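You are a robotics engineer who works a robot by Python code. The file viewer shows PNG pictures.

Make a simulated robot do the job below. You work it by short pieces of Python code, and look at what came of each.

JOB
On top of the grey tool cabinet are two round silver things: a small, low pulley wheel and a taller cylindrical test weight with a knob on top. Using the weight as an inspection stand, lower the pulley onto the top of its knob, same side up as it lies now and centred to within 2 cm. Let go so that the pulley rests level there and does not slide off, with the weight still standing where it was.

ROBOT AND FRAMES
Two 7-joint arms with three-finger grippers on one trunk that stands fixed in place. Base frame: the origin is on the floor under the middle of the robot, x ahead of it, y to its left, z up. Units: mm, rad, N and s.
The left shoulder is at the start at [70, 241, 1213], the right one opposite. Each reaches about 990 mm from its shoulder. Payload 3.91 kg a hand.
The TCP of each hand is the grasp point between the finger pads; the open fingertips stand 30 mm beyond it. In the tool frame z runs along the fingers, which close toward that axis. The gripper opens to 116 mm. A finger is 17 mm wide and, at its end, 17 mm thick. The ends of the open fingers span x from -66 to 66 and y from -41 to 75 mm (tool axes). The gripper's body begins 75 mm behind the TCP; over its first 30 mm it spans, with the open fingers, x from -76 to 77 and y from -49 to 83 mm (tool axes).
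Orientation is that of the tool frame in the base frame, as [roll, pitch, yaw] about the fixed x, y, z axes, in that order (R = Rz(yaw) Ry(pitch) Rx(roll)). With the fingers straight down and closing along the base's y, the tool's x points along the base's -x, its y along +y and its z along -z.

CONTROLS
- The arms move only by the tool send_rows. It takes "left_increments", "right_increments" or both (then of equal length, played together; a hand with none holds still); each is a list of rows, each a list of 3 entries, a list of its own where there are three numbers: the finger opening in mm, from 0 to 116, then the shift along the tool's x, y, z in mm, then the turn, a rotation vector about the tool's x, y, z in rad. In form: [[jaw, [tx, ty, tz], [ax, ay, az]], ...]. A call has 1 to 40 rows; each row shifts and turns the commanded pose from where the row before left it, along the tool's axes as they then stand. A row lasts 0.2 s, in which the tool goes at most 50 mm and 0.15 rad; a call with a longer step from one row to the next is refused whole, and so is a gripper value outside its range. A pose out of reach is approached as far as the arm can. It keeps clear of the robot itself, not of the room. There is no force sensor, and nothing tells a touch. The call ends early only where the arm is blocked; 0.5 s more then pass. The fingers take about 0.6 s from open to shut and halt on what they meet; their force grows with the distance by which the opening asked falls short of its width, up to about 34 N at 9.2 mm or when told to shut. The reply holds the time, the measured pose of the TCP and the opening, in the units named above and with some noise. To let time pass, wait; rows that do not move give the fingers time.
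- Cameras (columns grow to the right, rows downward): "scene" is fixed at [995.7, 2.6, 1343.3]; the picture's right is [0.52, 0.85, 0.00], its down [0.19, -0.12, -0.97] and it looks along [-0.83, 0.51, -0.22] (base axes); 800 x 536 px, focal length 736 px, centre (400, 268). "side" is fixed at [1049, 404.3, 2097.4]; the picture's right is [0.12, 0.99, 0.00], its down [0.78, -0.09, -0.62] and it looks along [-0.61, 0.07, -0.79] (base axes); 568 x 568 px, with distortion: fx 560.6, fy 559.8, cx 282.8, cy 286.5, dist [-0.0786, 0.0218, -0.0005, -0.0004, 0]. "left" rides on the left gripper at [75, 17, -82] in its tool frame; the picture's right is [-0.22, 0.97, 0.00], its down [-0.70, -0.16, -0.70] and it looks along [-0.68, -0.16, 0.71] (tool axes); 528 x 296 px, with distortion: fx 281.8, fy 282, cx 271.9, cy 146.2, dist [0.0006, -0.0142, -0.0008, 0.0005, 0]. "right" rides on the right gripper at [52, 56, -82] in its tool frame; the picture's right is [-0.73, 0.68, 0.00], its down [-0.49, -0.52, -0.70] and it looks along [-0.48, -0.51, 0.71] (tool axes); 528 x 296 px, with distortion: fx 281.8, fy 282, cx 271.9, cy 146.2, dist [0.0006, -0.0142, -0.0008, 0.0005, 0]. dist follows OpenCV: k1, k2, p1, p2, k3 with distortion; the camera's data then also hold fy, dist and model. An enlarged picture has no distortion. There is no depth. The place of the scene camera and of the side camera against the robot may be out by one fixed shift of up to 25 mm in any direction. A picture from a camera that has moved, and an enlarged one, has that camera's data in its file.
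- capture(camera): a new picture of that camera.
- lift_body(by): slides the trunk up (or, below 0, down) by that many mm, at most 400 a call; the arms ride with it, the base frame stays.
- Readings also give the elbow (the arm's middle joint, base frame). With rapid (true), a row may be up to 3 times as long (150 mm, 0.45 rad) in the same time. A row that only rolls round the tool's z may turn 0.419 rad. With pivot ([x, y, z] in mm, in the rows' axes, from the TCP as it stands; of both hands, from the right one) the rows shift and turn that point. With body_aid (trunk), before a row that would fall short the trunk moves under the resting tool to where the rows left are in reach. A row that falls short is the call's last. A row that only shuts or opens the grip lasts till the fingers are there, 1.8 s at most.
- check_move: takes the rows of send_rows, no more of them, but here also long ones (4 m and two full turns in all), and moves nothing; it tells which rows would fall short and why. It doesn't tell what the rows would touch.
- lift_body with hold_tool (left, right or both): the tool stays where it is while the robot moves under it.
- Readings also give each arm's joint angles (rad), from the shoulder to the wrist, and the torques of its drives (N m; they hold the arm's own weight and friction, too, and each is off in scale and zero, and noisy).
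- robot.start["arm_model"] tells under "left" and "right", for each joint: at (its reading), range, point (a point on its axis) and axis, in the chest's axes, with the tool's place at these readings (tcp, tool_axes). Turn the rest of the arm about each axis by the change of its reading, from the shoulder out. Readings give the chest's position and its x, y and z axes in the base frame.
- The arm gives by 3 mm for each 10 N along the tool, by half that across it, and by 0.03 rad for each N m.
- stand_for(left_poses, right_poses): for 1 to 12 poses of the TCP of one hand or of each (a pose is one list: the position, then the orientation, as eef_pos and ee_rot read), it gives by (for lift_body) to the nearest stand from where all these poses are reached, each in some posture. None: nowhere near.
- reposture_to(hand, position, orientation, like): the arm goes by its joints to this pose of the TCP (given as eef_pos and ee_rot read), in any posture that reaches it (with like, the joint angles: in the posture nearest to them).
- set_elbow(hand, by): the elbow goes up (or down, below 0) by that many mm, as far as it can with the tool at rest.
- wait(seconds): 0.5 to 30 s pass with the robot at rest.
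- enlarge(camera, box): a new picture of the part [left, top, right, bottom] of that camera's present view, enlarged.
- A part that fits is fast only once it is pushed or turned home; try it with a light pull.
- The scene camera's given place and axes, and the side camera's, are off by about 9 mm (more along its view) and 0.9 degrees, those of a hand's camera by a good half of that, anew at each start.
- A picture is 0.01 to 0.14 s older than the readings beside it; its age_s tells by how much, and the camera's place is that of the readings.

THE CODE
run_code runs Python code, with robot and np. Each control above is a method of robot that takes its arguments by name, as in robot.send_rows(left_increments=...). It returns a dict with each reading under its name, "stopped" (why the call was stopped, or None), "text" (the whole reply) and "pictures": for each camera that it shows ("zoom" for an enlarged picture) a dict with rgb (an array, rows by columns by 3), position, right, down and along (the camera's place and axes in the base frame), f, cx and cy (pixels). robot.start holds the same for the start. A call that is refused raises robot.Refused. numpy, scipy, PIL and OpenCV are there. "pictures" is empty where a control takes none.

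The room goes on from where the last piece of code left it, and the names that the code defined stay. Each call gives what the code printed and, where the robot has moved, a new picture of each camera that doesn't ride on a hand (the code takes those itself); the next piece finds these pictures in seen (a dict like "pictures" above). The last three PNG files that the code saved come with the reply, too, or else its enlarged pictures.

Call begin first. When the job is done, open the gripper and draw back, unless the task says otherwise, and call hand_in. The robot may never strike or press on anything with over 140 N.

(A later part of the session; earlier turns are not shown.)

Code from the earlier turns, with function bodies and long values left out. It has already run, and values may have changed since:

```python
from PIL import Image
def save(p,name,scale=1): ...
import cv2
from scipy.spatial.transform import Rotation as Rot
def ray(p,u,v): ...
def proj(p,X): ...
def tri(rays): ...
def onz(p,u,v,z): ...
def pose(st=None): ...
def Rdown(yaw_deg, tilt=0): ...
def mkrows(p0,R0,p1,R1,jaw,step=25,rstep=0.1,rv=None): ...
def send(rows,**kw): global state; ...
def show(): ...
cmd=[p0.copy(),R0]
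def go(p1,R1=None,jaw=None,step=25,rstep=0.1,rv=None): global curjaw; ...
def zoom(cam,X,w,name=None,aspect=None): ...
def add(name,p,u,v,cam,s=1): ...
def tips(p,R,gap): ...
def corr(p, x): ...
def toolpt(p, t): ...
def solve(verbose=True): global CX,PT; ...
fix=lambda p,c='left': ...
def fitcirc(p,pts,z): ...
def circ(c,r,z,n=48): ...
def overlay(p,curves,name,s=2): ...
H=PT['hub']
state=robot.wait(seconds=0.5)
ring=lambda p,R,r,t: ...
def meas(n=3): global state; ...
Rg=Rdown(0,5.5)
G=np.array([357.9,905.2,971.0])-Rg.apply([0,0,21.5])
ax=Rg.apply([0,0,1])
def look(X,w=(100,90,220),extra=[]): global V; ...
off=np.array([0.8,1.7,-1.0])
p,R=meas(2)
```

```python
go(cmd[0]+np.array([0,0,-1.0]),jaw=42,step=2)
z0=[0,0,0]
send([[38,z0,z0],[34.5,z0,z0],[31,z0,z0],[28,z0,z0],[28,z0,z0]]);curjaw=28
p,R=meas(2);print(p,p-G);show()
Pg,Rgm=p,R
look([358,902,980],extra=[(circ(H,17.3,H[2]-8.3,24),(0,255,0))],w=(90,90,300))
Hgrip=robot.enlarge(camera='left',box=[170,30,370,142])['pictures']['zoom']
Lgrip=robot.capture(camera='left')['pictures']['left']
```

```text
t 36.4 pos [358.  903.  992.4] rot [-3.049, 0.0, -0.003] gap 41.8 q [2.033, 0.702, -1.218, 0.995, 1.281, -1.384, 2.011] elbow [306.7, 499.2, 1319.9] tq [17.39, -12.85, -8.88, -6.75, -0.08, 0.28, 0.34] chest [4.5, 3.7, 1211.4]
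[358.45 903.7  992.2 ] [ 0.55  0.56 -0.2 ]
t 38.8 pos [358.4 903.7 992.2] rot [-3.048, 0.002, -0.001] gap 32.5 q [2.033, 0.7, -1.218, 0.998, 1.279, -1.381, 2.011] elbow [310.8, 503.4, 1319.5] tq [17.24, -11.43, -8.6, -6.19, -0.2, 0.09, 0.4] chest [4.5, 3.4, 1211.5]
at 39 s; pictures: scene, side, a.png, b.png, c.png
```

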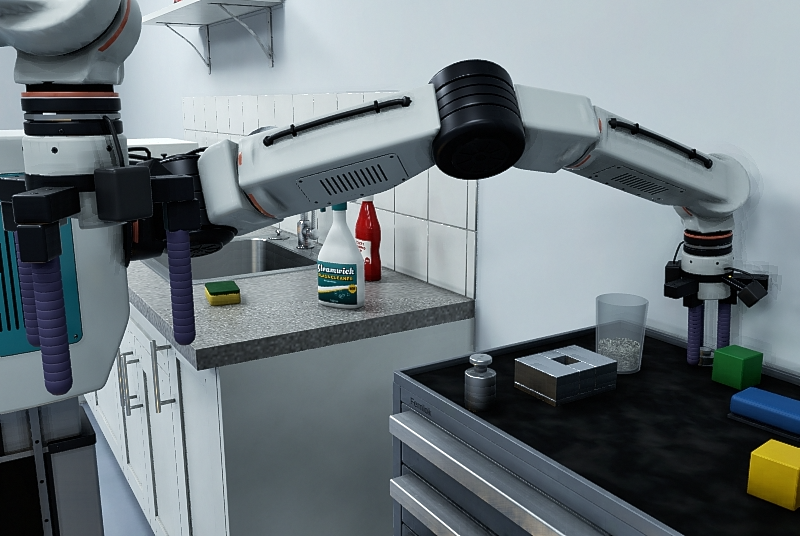

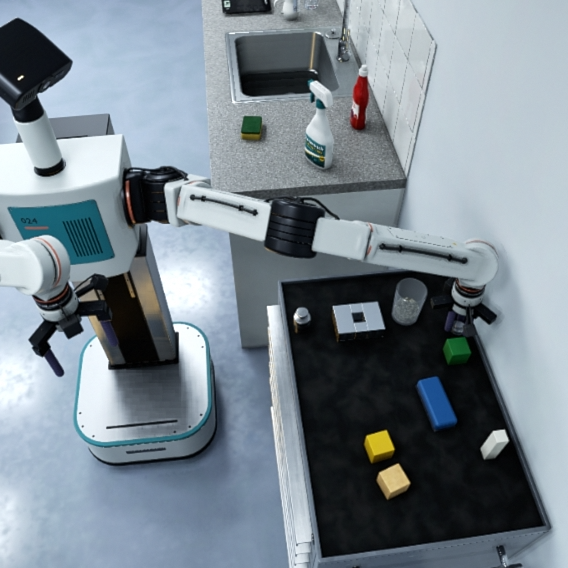

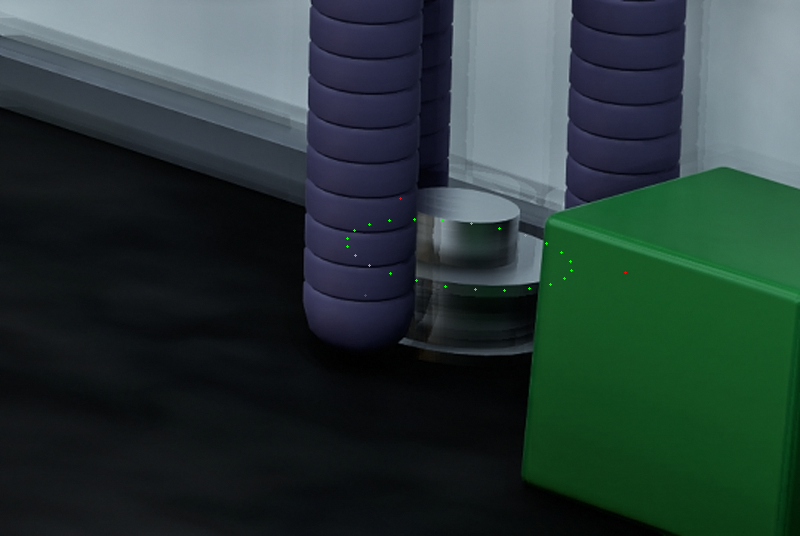

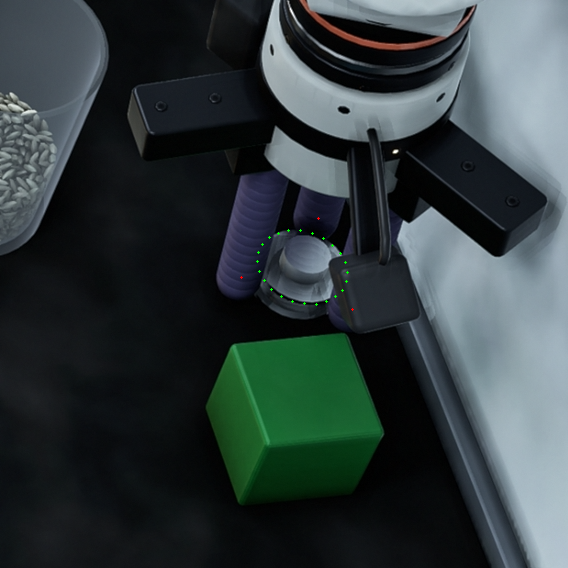

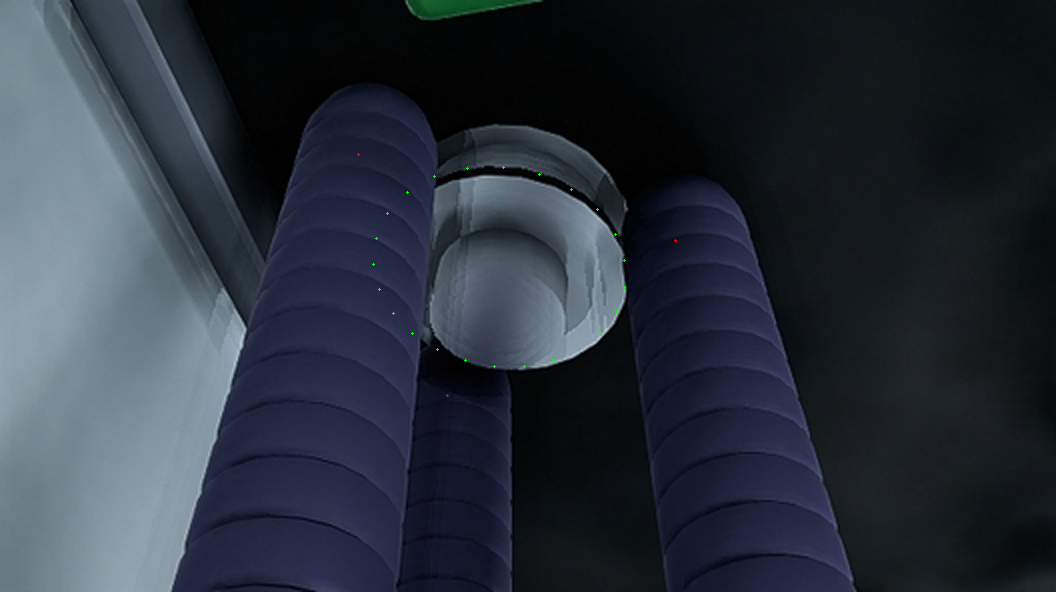

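```python
go(cmd[0]+np.array([0,-3,20]),step=4)
p,R=meas(2);print(p)
rel=lambda X,p,R:p+R.apply(Rgm.inv().apply(np.array(X)-Pg))
def pul(p,R): return [([rel(X,p,R) for X in circ(H,17.3,H[2]-8.3,24)],(0,255,0)),([rel(X,p,R) for X in circ(H,17.3,H[2]-21,24)],(255,255,0))]
look(p+[0,0,-15],extra=pul(p,R),w=(90,90,300))
H2=robot.enlarge(camera='left',box=[170,30,370,142])['pictures']['zoom']
Image.fromarray(np.vstack([Hgrip['rgb'],H2['rgb']])).resize((792,888)).save('c.png')
```

```text
t 40.9 pos [ 357.8  899.9 1013.6] rot [-3.048, 0.002, -0.001] gap 32.5 q [2.058, 0.677, -1.257, 1.014, 1.297, -1.414, 2.016] elbow [312.5, 494.2, 1327.2] tq [18.32, -12.21, -9.28, -7.04, -0.17, 0.26, 0.32] chest [4.5, 3.4, 1210.6]
[ 357.6   900.1  1013.45]
at 42 s; pictures: scene, side, a.png, b.png, c.png
```

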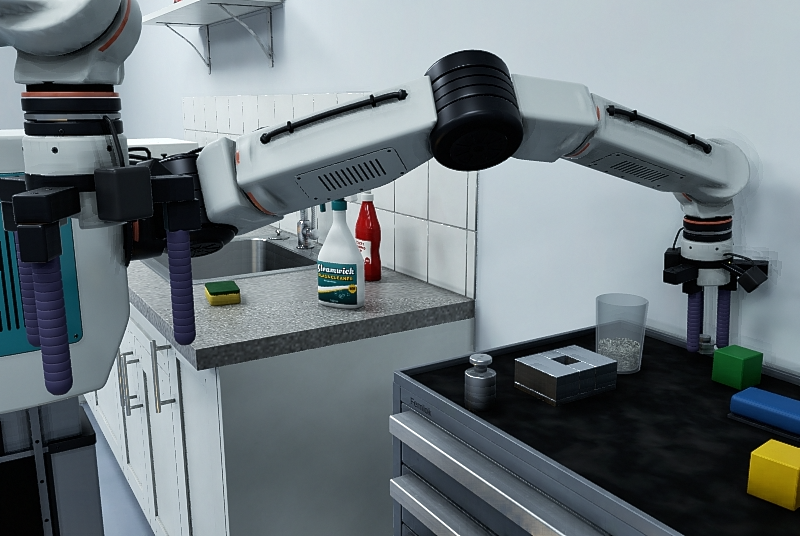

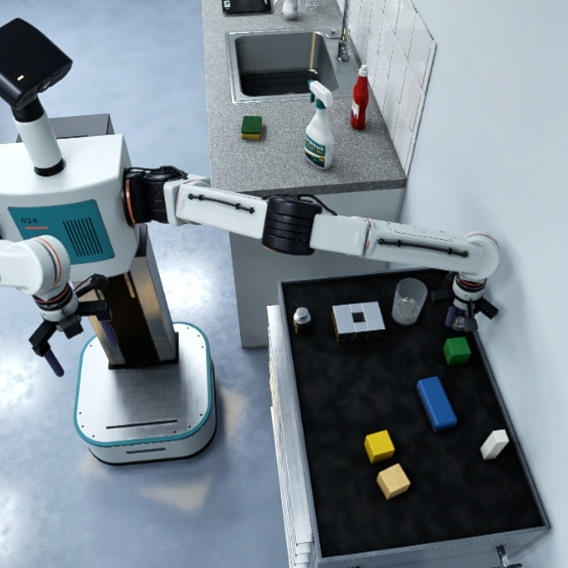

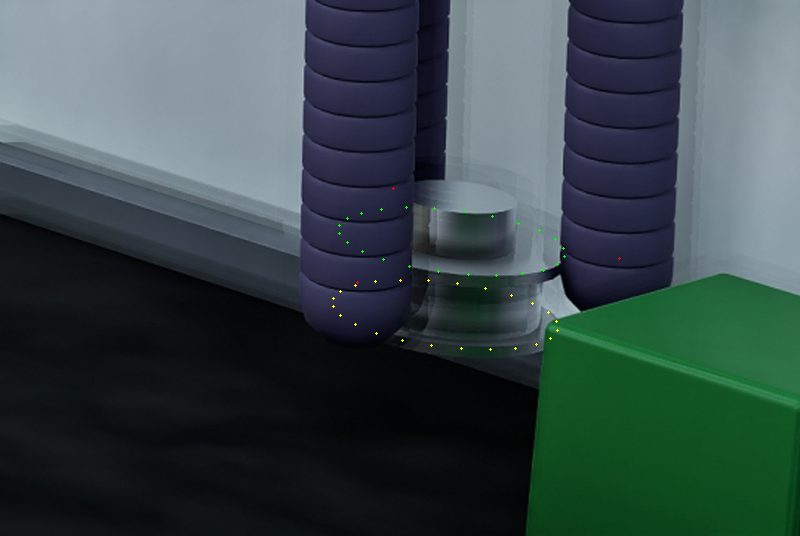

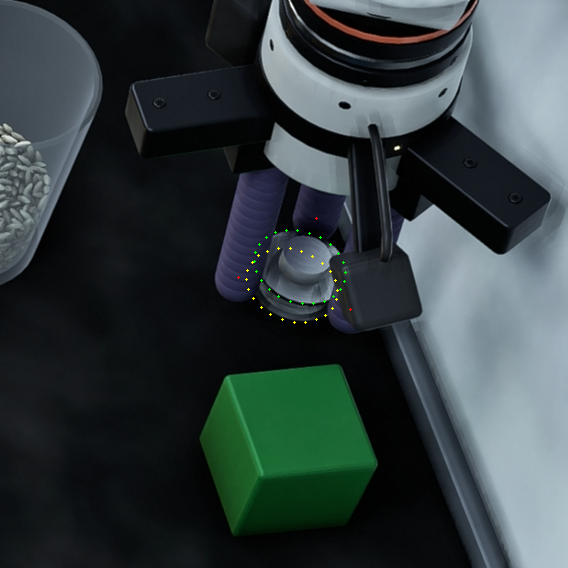

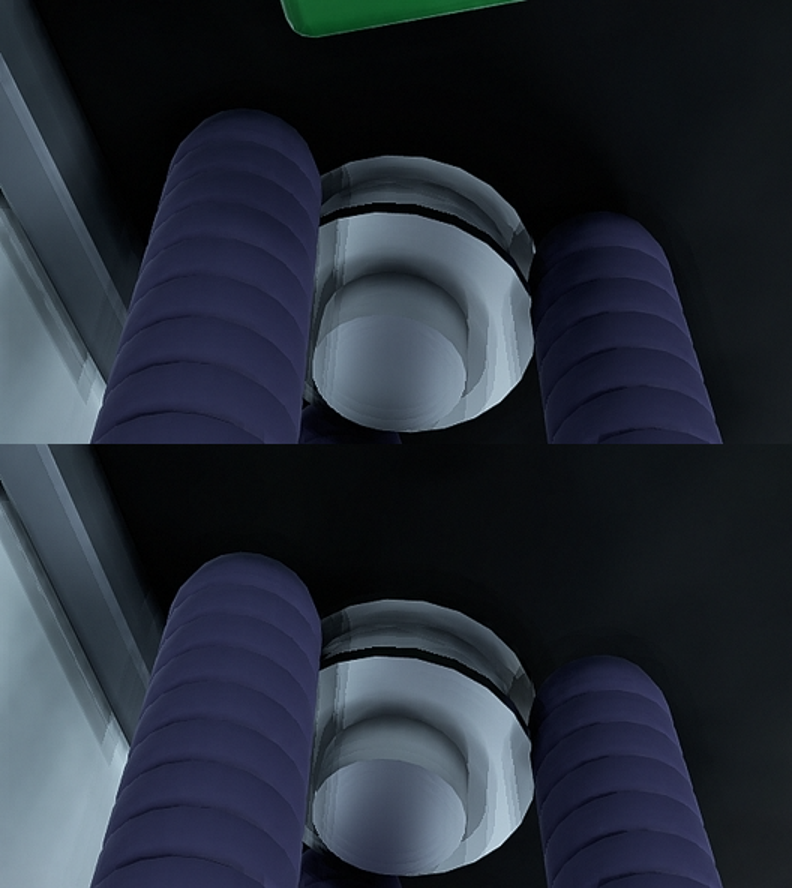

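```python
K=PT['knob'];print(K)
go(cmd[0]+np.array([3,-15,125]),step=12)
tgt=np.array([K[0],K[1]-1.5,1135.])
print(robot.check_move(left_increments=mkrows(cmd[0],cmd[1],tgt+[0,0,-80],cmd[1],28,step=40))['text'])
go([360,700,1138],step=15)
go(tgt,step=15)
go([K[0],K[1]-1.5,1085.],step=8)
p,R=meas(2);print(p,np.degrees((R*Rgm.inv()).as_rotvec()))
look(K+[0,0,15],extra=pul(p,R)+[(circ(K,12,K[2],24),(0,255,255))],w=(130,90,300))
```

```text
[ 307.1   529.51 1024.14]
t 45.1 pos [ 361.2  884.3 1137.8] rot [-3.048, 0.002, -0.001] gap 32.5 q [2.26, 0.592, -1.379, 0.995, 1.241, -1.607, 2.147] elbow [295.5, 476.1, 1390.9] tq [16.96, -16.31, -8.21, -8.02, -0.13, 0.27, 0.35] chest [4.5, 3.2, 1211.1]
every row is in reach
t 48.3 pos [ 360.7  697.5 1139.8] rot [-3.049, 0.0, -0.002] gap 32.5 q [2.293, 0.056, -1.396, 1.731, 1.279, -1.424, 1.927] elbow [352.8, 295.8, 1453.3] tq [19.18, -9.95, -10.67, -7.27, -0.14, 0.11, 0.39] chest [4.7, 1.9, 1212.9]
t 52.4 pos [ 307.7  525.2 1138.9] rot [-3.049, 0.0, -0.002] gap 32.5 q [2.749, -0.288, -1.11, 2.267, 0.845, -1.091, 2.056] elbow [224.3, 163.7, 1543.6] tq [12.95, -5.15, -6.08, -8.37, -0.06, 0.25, 0.33] chest [3.7, 1.2, 1212.4]
t 54.2 pos [ 307.4  526.8 1085.8] rot [-3.046, 0.002, 0.0] gap 32.5 q [2.702, -0.213, -1.054, 2.316, 0.871, -0.925, 1.96] elbow [241.5, 189.5, 1538.0] tq [14.51, -5.91, -6.13, -7.32, -0.08, 0.26, 0.32] chest [3.8, 1.2, 1212.4]
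[ 307.35  526.6  1086.25] [ 0.11 -0.11 -0.  ]
at 55 s; pictures: scene, side, a.png, b.png, c.png
```

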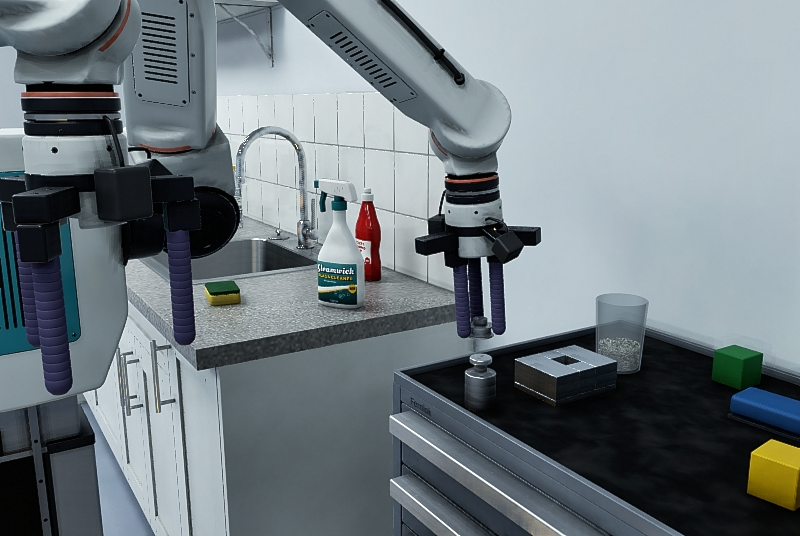

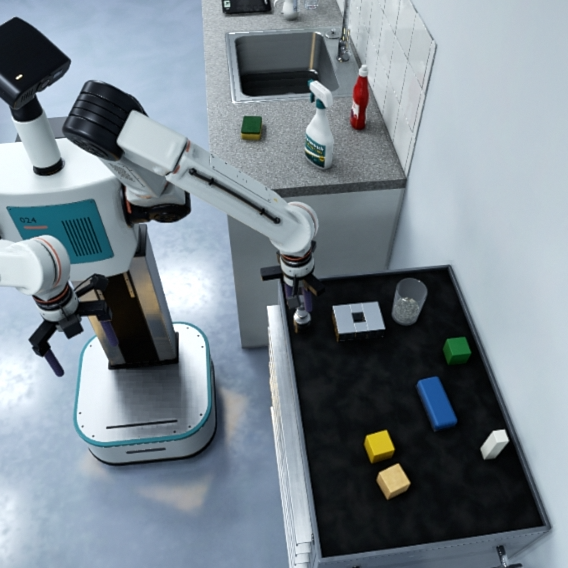

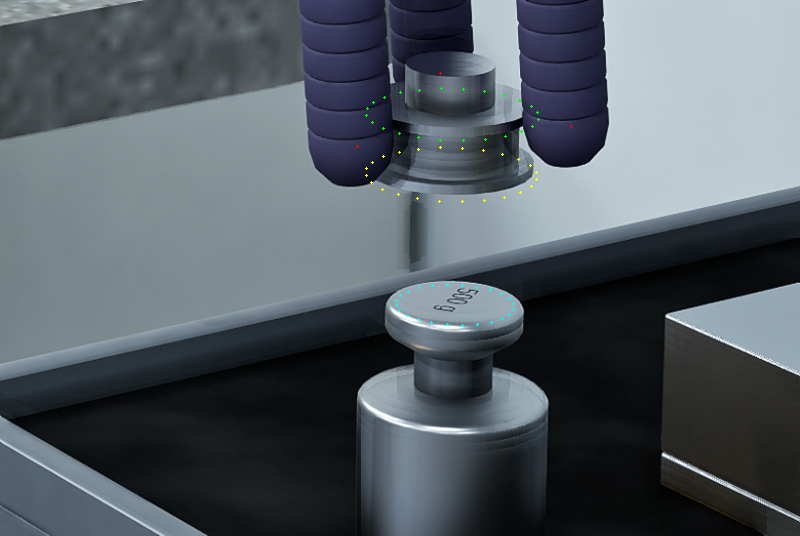

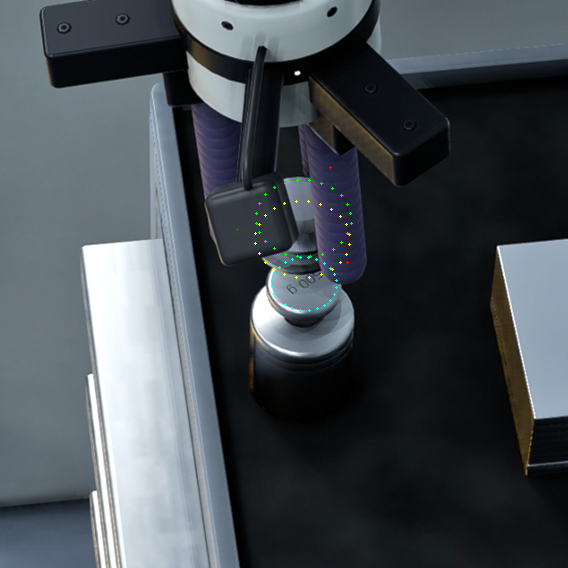

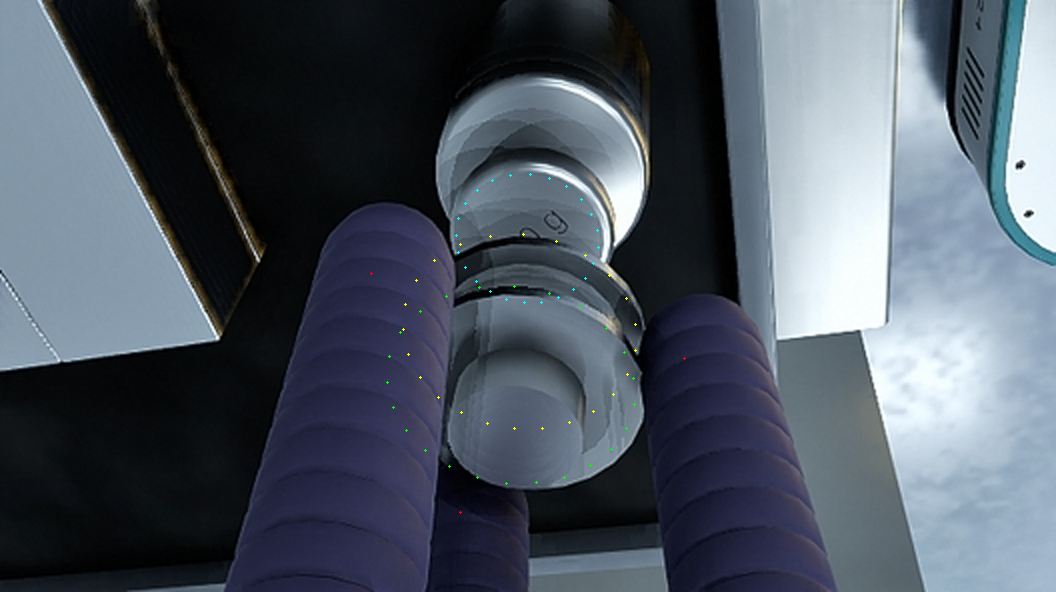

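```python
H3=robot.enlarge(camera='left',box=[170,30,370,142])['pictures']['zoom']
Image.fromarray(np.vstack([Hgrip['rgb'],H3['rgb']])).resize((792,888)).save('c.png')
Y1=zoom('scene',K+[0,0,20],110);save(Y1,'a.png',1.5)
Y2=zoom('scene',K+[0,0,38],60);save(Y2,'b.png',1.5)
```

```text
at 55 s; pictures: c.png, a.png, b.png
```

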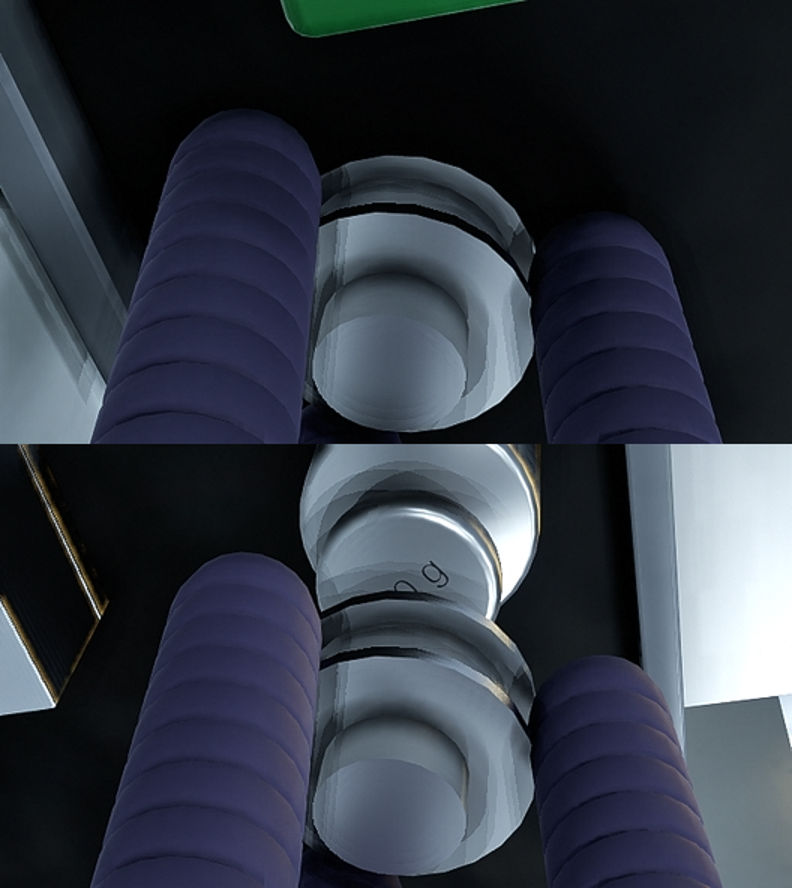

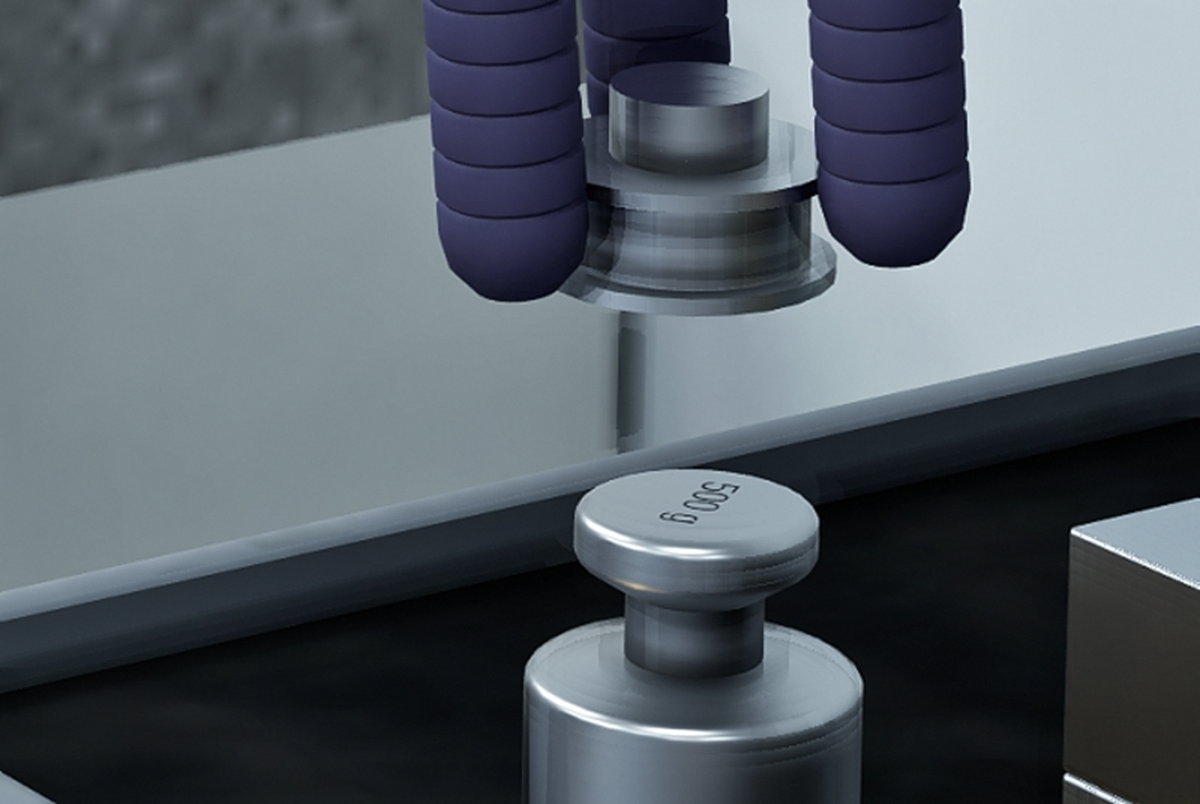

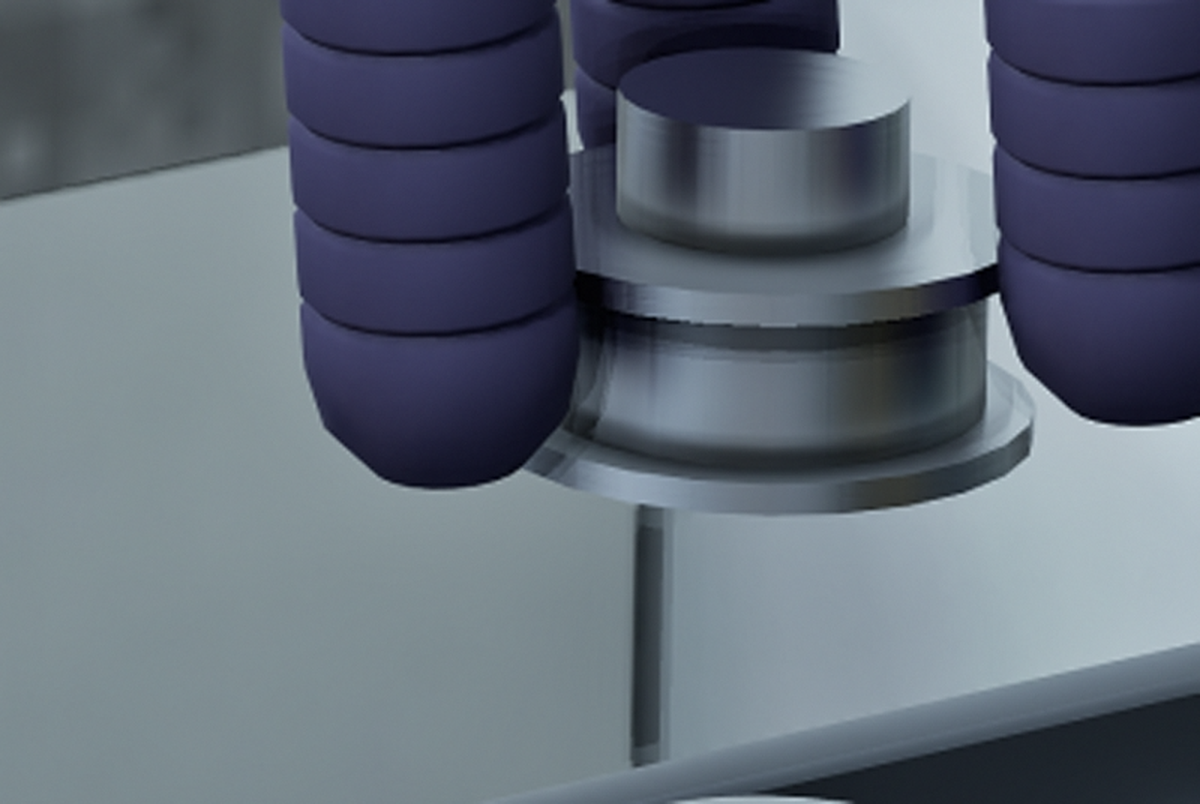

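```python
y1=fix(Y1,'scene')
def onvert(p,u,v,X):
    o,d=ray(p,u,v); n=(np.array(X)-o);n[2]=0;n/=np.linalg.norm(n)
    Q=o+d*((np.array(X)-o)@n)/(d@n); return Q
hp=onvert(y1,689/1.5,84/1.5,K);kp=onvert(y1,697/1.5,507/1.5,K)
print(hp,kp,hp-kp,'pred hub',rel(H,p,R))
go(cmd[0]+np.array([0.2,1.0,-23]),step=4)
p,R=meas(2);print(p,np.degrees((R*Rgm.inv()).as_rotvec()))
look(K+[0,0,5],extra=pul(p,R)+[(circ(K,12,K[2],24),(0,255,255))],w=(130,70,300))
Y1=zoom('scene',K+[0,0,8],90);save(Y1,'a.png',1.5)
```

```text
[ 306.02  528.13 1075.19] [ 307.14  529.57 1024.5 ] [-1.12 -1.43 50.69] pred hub [ 306.78  528.16 1073.23]
t 56.8 pos [ 308.2  526.6 1064. ] rot [-3.046, 0.002, -0.002] gap 32.5 q [2.681, -0.173, -1.026, 2.33, 0.887, -0.85, 1.915] elbow [246.2, 206.3, 1537.5] tq [13.97, -6.21, -5.84, -7.5, -0.04, 0.25, 0.41] chest [3.6, 1.1, 1212.4]
[ 308.3  526.6 1064. ] [ 0.11 -0.06 -0.06]
at 58 s; pictures: scene, side, b.png, c.png, a.png
```

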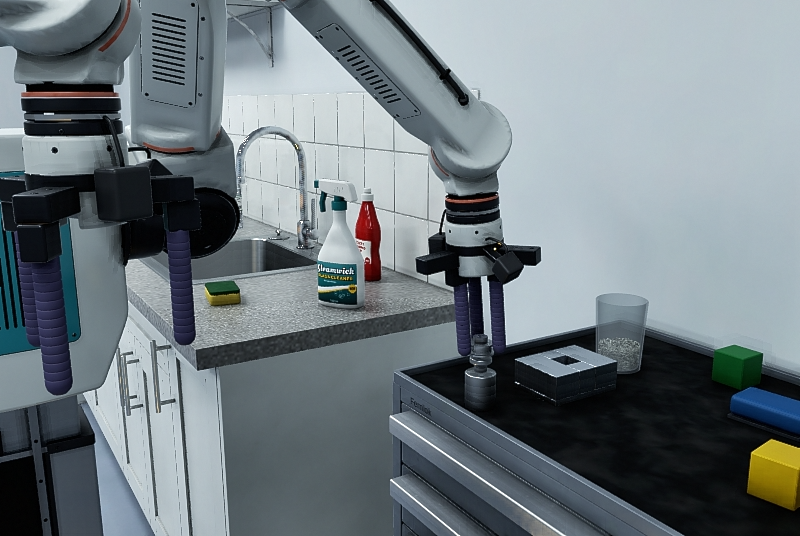

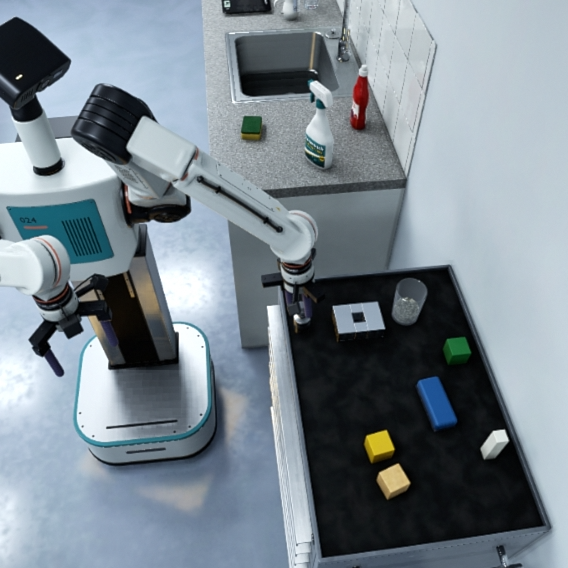

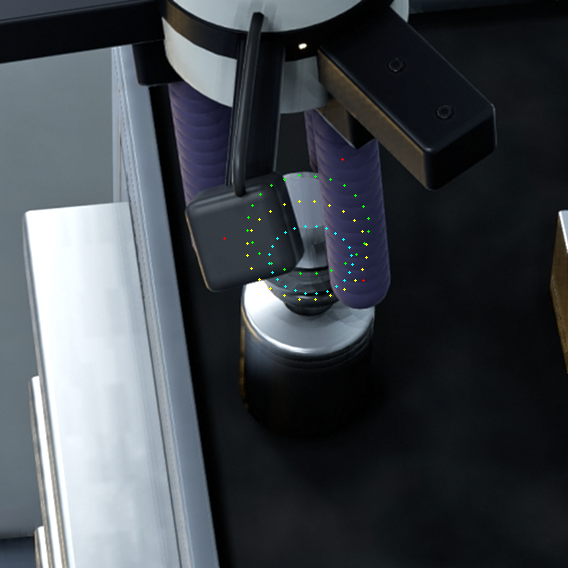

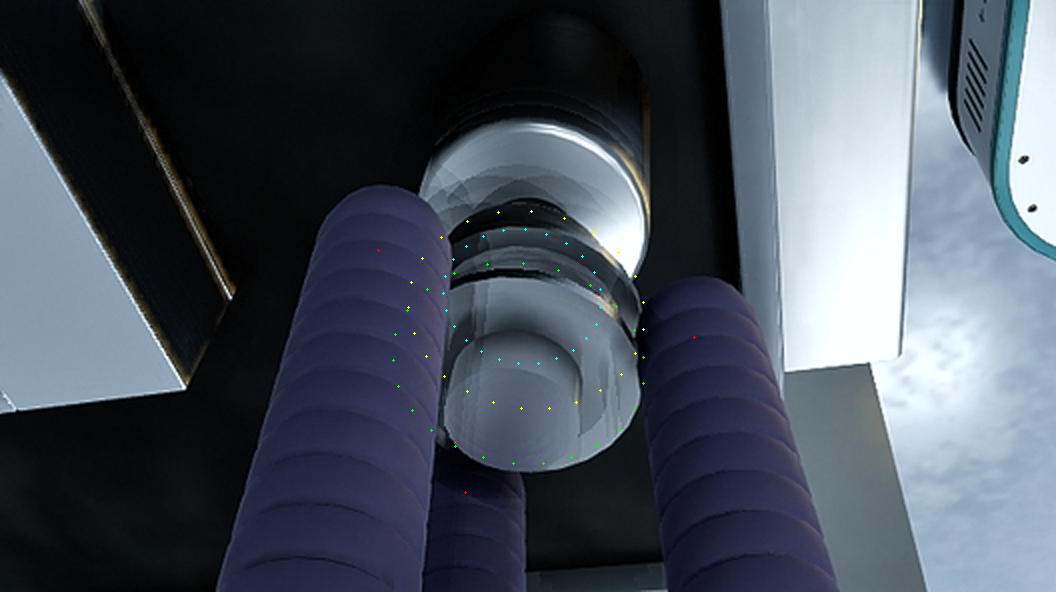

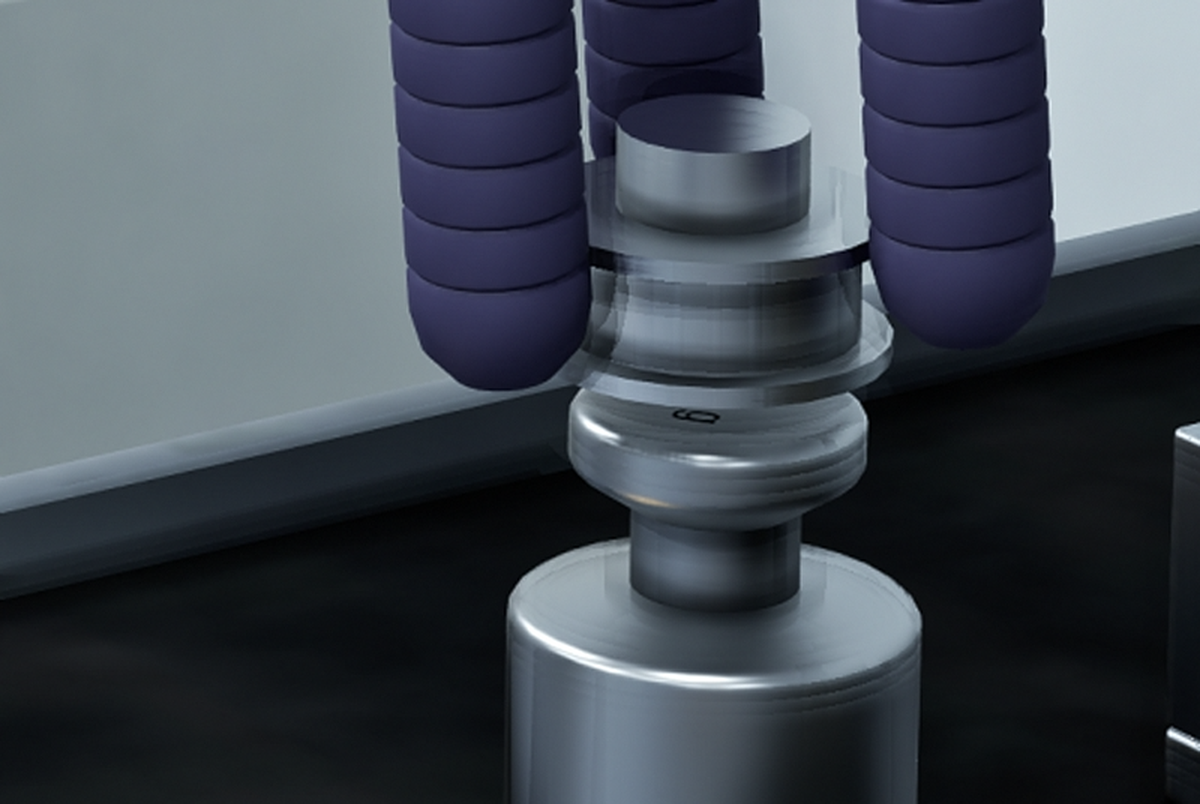

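```python
go(cmd[0]+np.array([-0.2,1.0,-5.5]),step=1.5)
p,R=meas(2);print(p,np.degrees((R*Rgm.inv()).as_rotvec()))
Y2=zoom('scene',K+[0,0,8],90);save(Y2,'a.png',1.5)
H4=robot.enlarge(camera='left',box=[170,30,370,142])['pictures']['zoom']
Image.fromarray(np.vstack([Hgrip['rgb'],H4['rgb']])).resize((792,888)).save('c.png')
```

```text
t 58.7 pos [ 307.7  528.6 1058.8] rot [-3.046, 0.002, 0.0] gap 32.5 q [2.676, -0.159, -1.021, 2.332, 0.89, -0.831, 1.902] elbow [250.3, 209.2, 1534.6] tq [14.28, -6.67, -5.96, -7.13, -0.05, 0.25, 0.35] chest [3.7, 1.1, 1212.4]
[ 307.7   528.6  1059.05] [ 0.11 -0.11 -0.06]
at 60 s; pictures: scene, side, a.png, c.png
```

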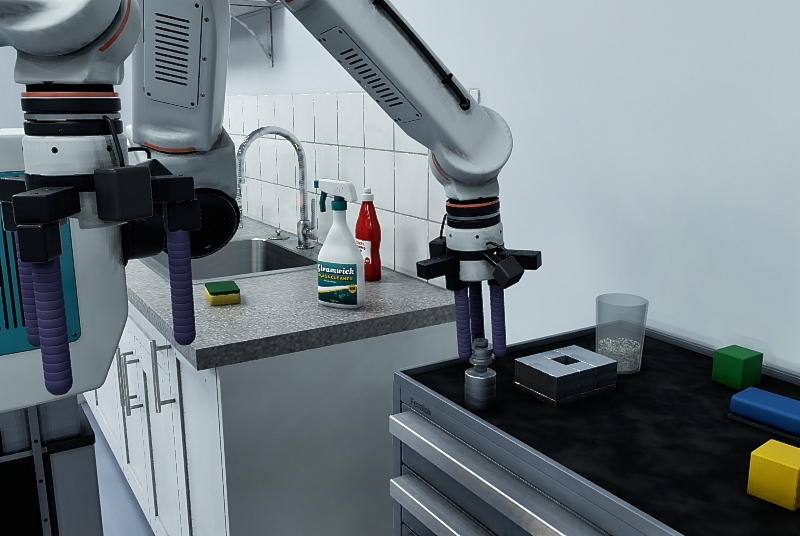

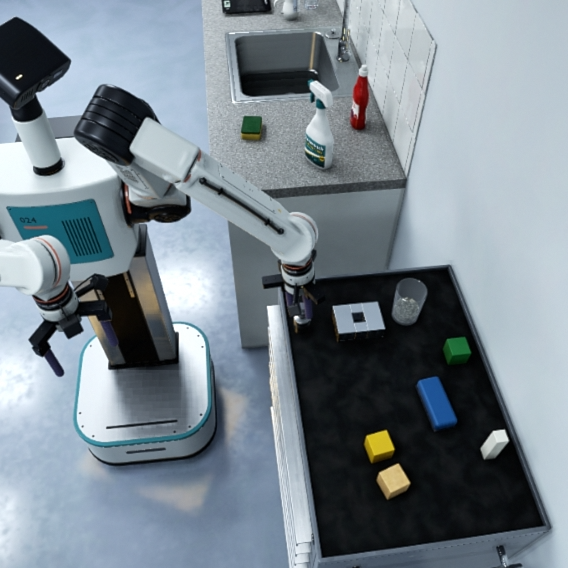

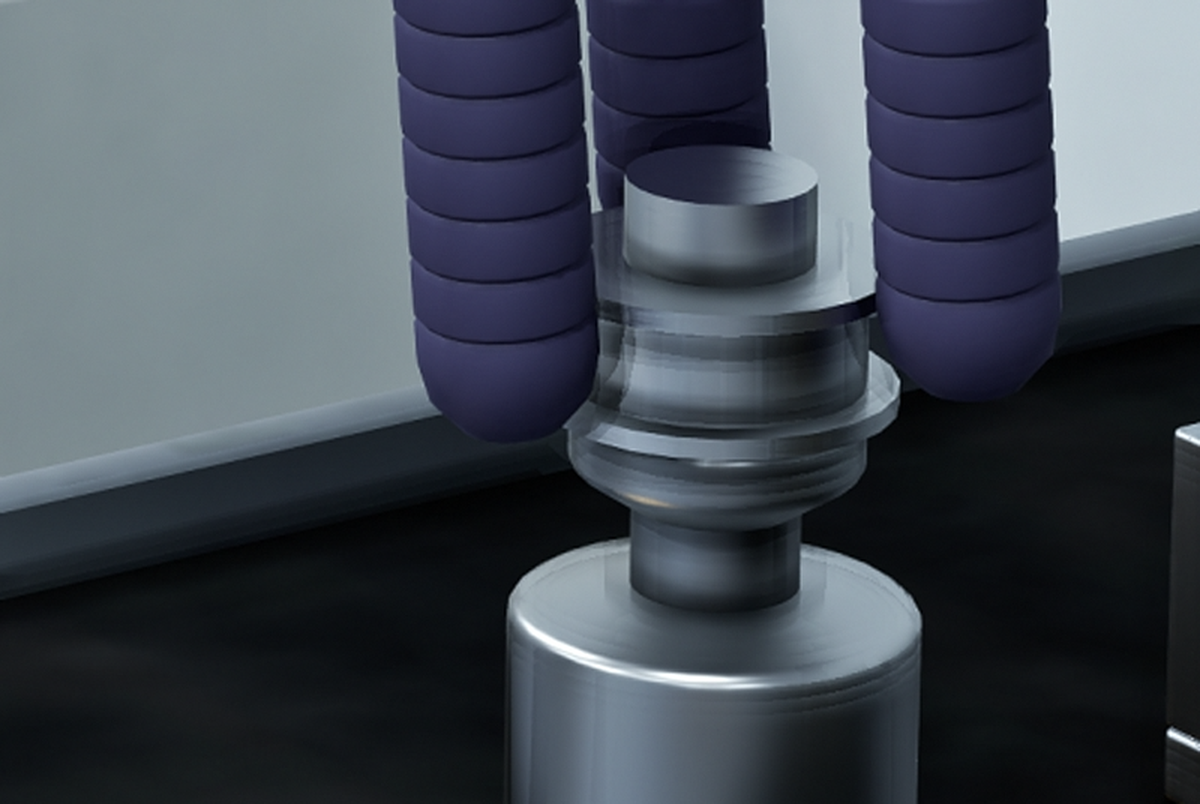

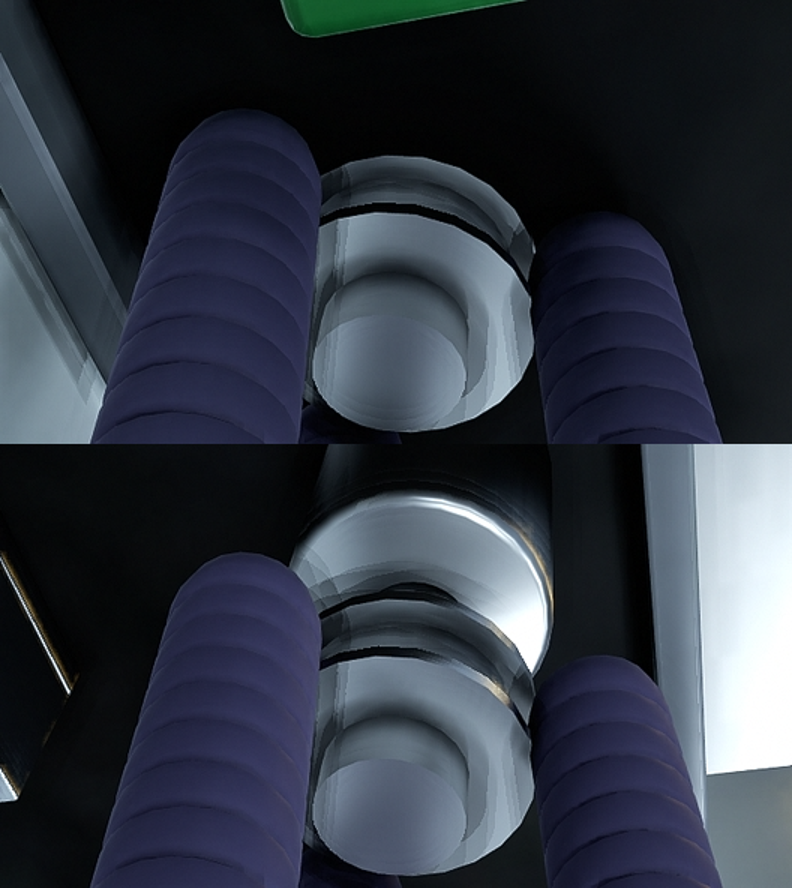

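```python
go(cmd[0]+np.array([0,0,-1.5]),step=0.6)
p,R=meas(2);print(p,np.degrees((R*Rgm.inv()).as_rotvec()))
Y3=zoom('scene',K+[0,0,8],90);save(Y3,'a.png',1.5)
def shift(a,b,box):
    l,t,r,bt=box;g=lambda x:cv2.cvtColor(x['rgb'],cv2.COLOR_RGB2GRAY)
    m=cv2.matchTemplate(g(b),g(a)[t:bt,l:r],cv2.TM_CCOEFF_NORMED);_,s,_,loc=cv2.minMaxLoc(m)
    return loc[0]-l,loc[1]-t,round(s,3)
print('pulley',shift(Y2,Y3,(420,100,545,220)),'finger',shift(Y2,Y3,(590,150,720,280)),'weight',shift(Y2,Y3,(330,350,620,480)),'px/mm 7')
```

```text
t 60.6 pos [ 305.9  527.6 1059.1] rot [-3.046, 0.002, -0.002] gap 32.5 q [2.676, -0.159, -1.021, 2.332, 0.888, -0.829, 1.901] elbow [253.7, 213.6, 1537.6] tq [13.41, -5.39, -4.94, -6.68, 0.03, 0.19, 0.41] chest [3.5, 0.8, 1212.5]
[ 306.   527.6 1059.1] [ 0.11 -0.   -0.06]
pulley (-3, 2, 0.997) finger (-3, 2, 0.992) weight (0, 0, 1.0) px/mm 7
at 62 s; pictures: scene, side, a.png
```

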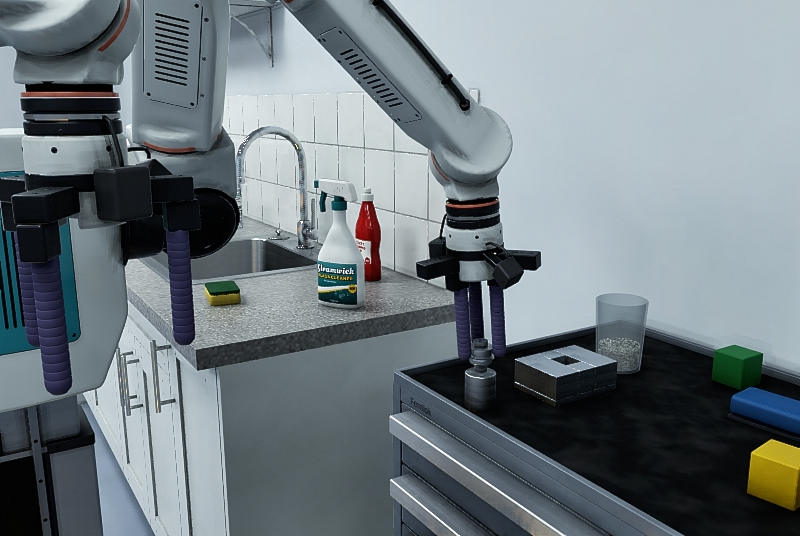

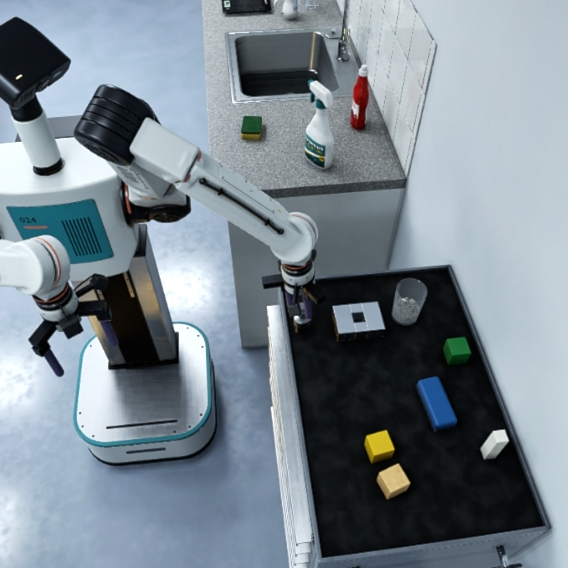

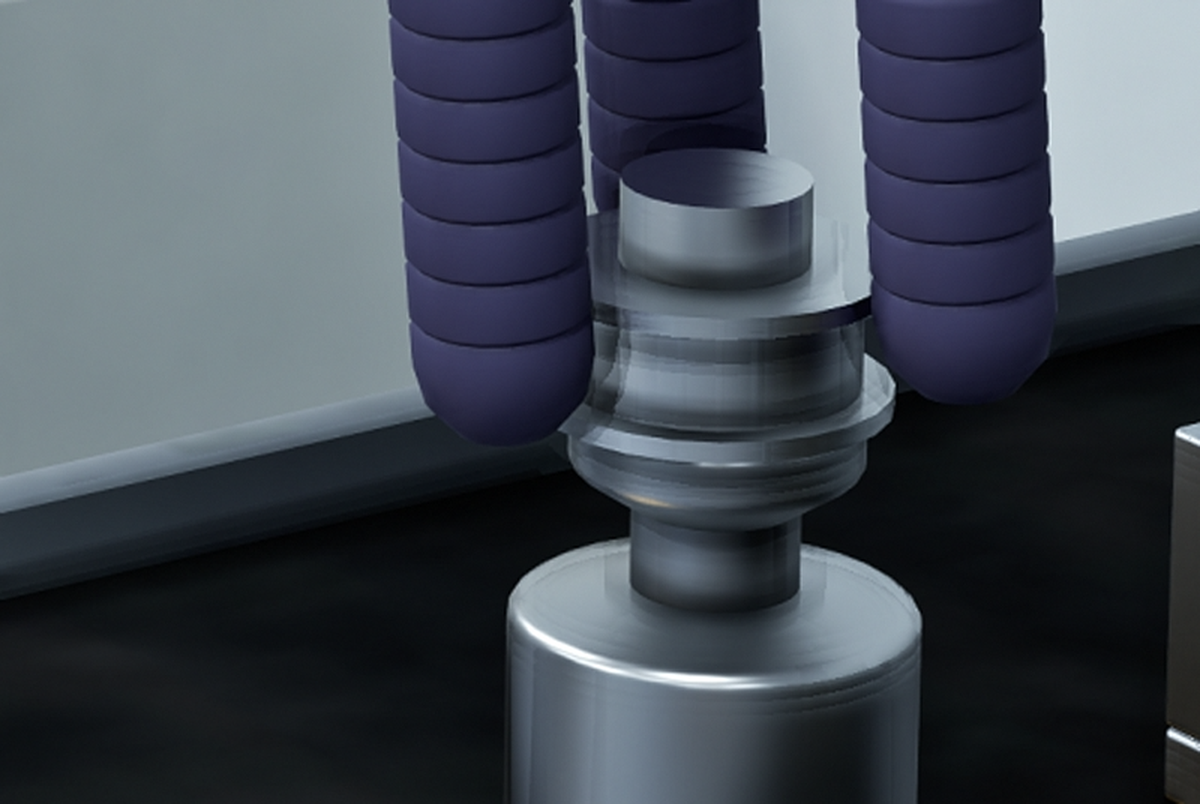

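```python
send([[j,z0,z0] for j in (31.2,34.4,37.6,41,46,54,64)]);curjaw=64
p,R=meas(2);show()
Y4=zoom('scene',K+[0,0,8],90);save(Y4,'a.png',1.5)
print('pulley',shift(Y3,Y4,(420,100,545,220)),'weight',shift(Y3,Y4,(330,350,620,480)))
c=robot.capture(camera='left');save(c['pictures']['left'],'c.png',2)
```

```text
t 64.8 pos [ 305.7  526.5 1058.6] rot [-3.049, 0.0, 0.0] gap 64.0 q [2.677, -0.157, -1.019, 2.334, 0.89, -0.827, 1.899] elbow [252.0, 208.9, 1532.7] tq [14.28, -6.37, -5.96, -6.84, -0.1, 0.21, 0.38] chest [3.7, 1.0, 1212.4]
pulley (0, 0, 0.806) weight (0, 0, 0.999)
at 65 s; pictures: scene, side, a.png, c.png
```

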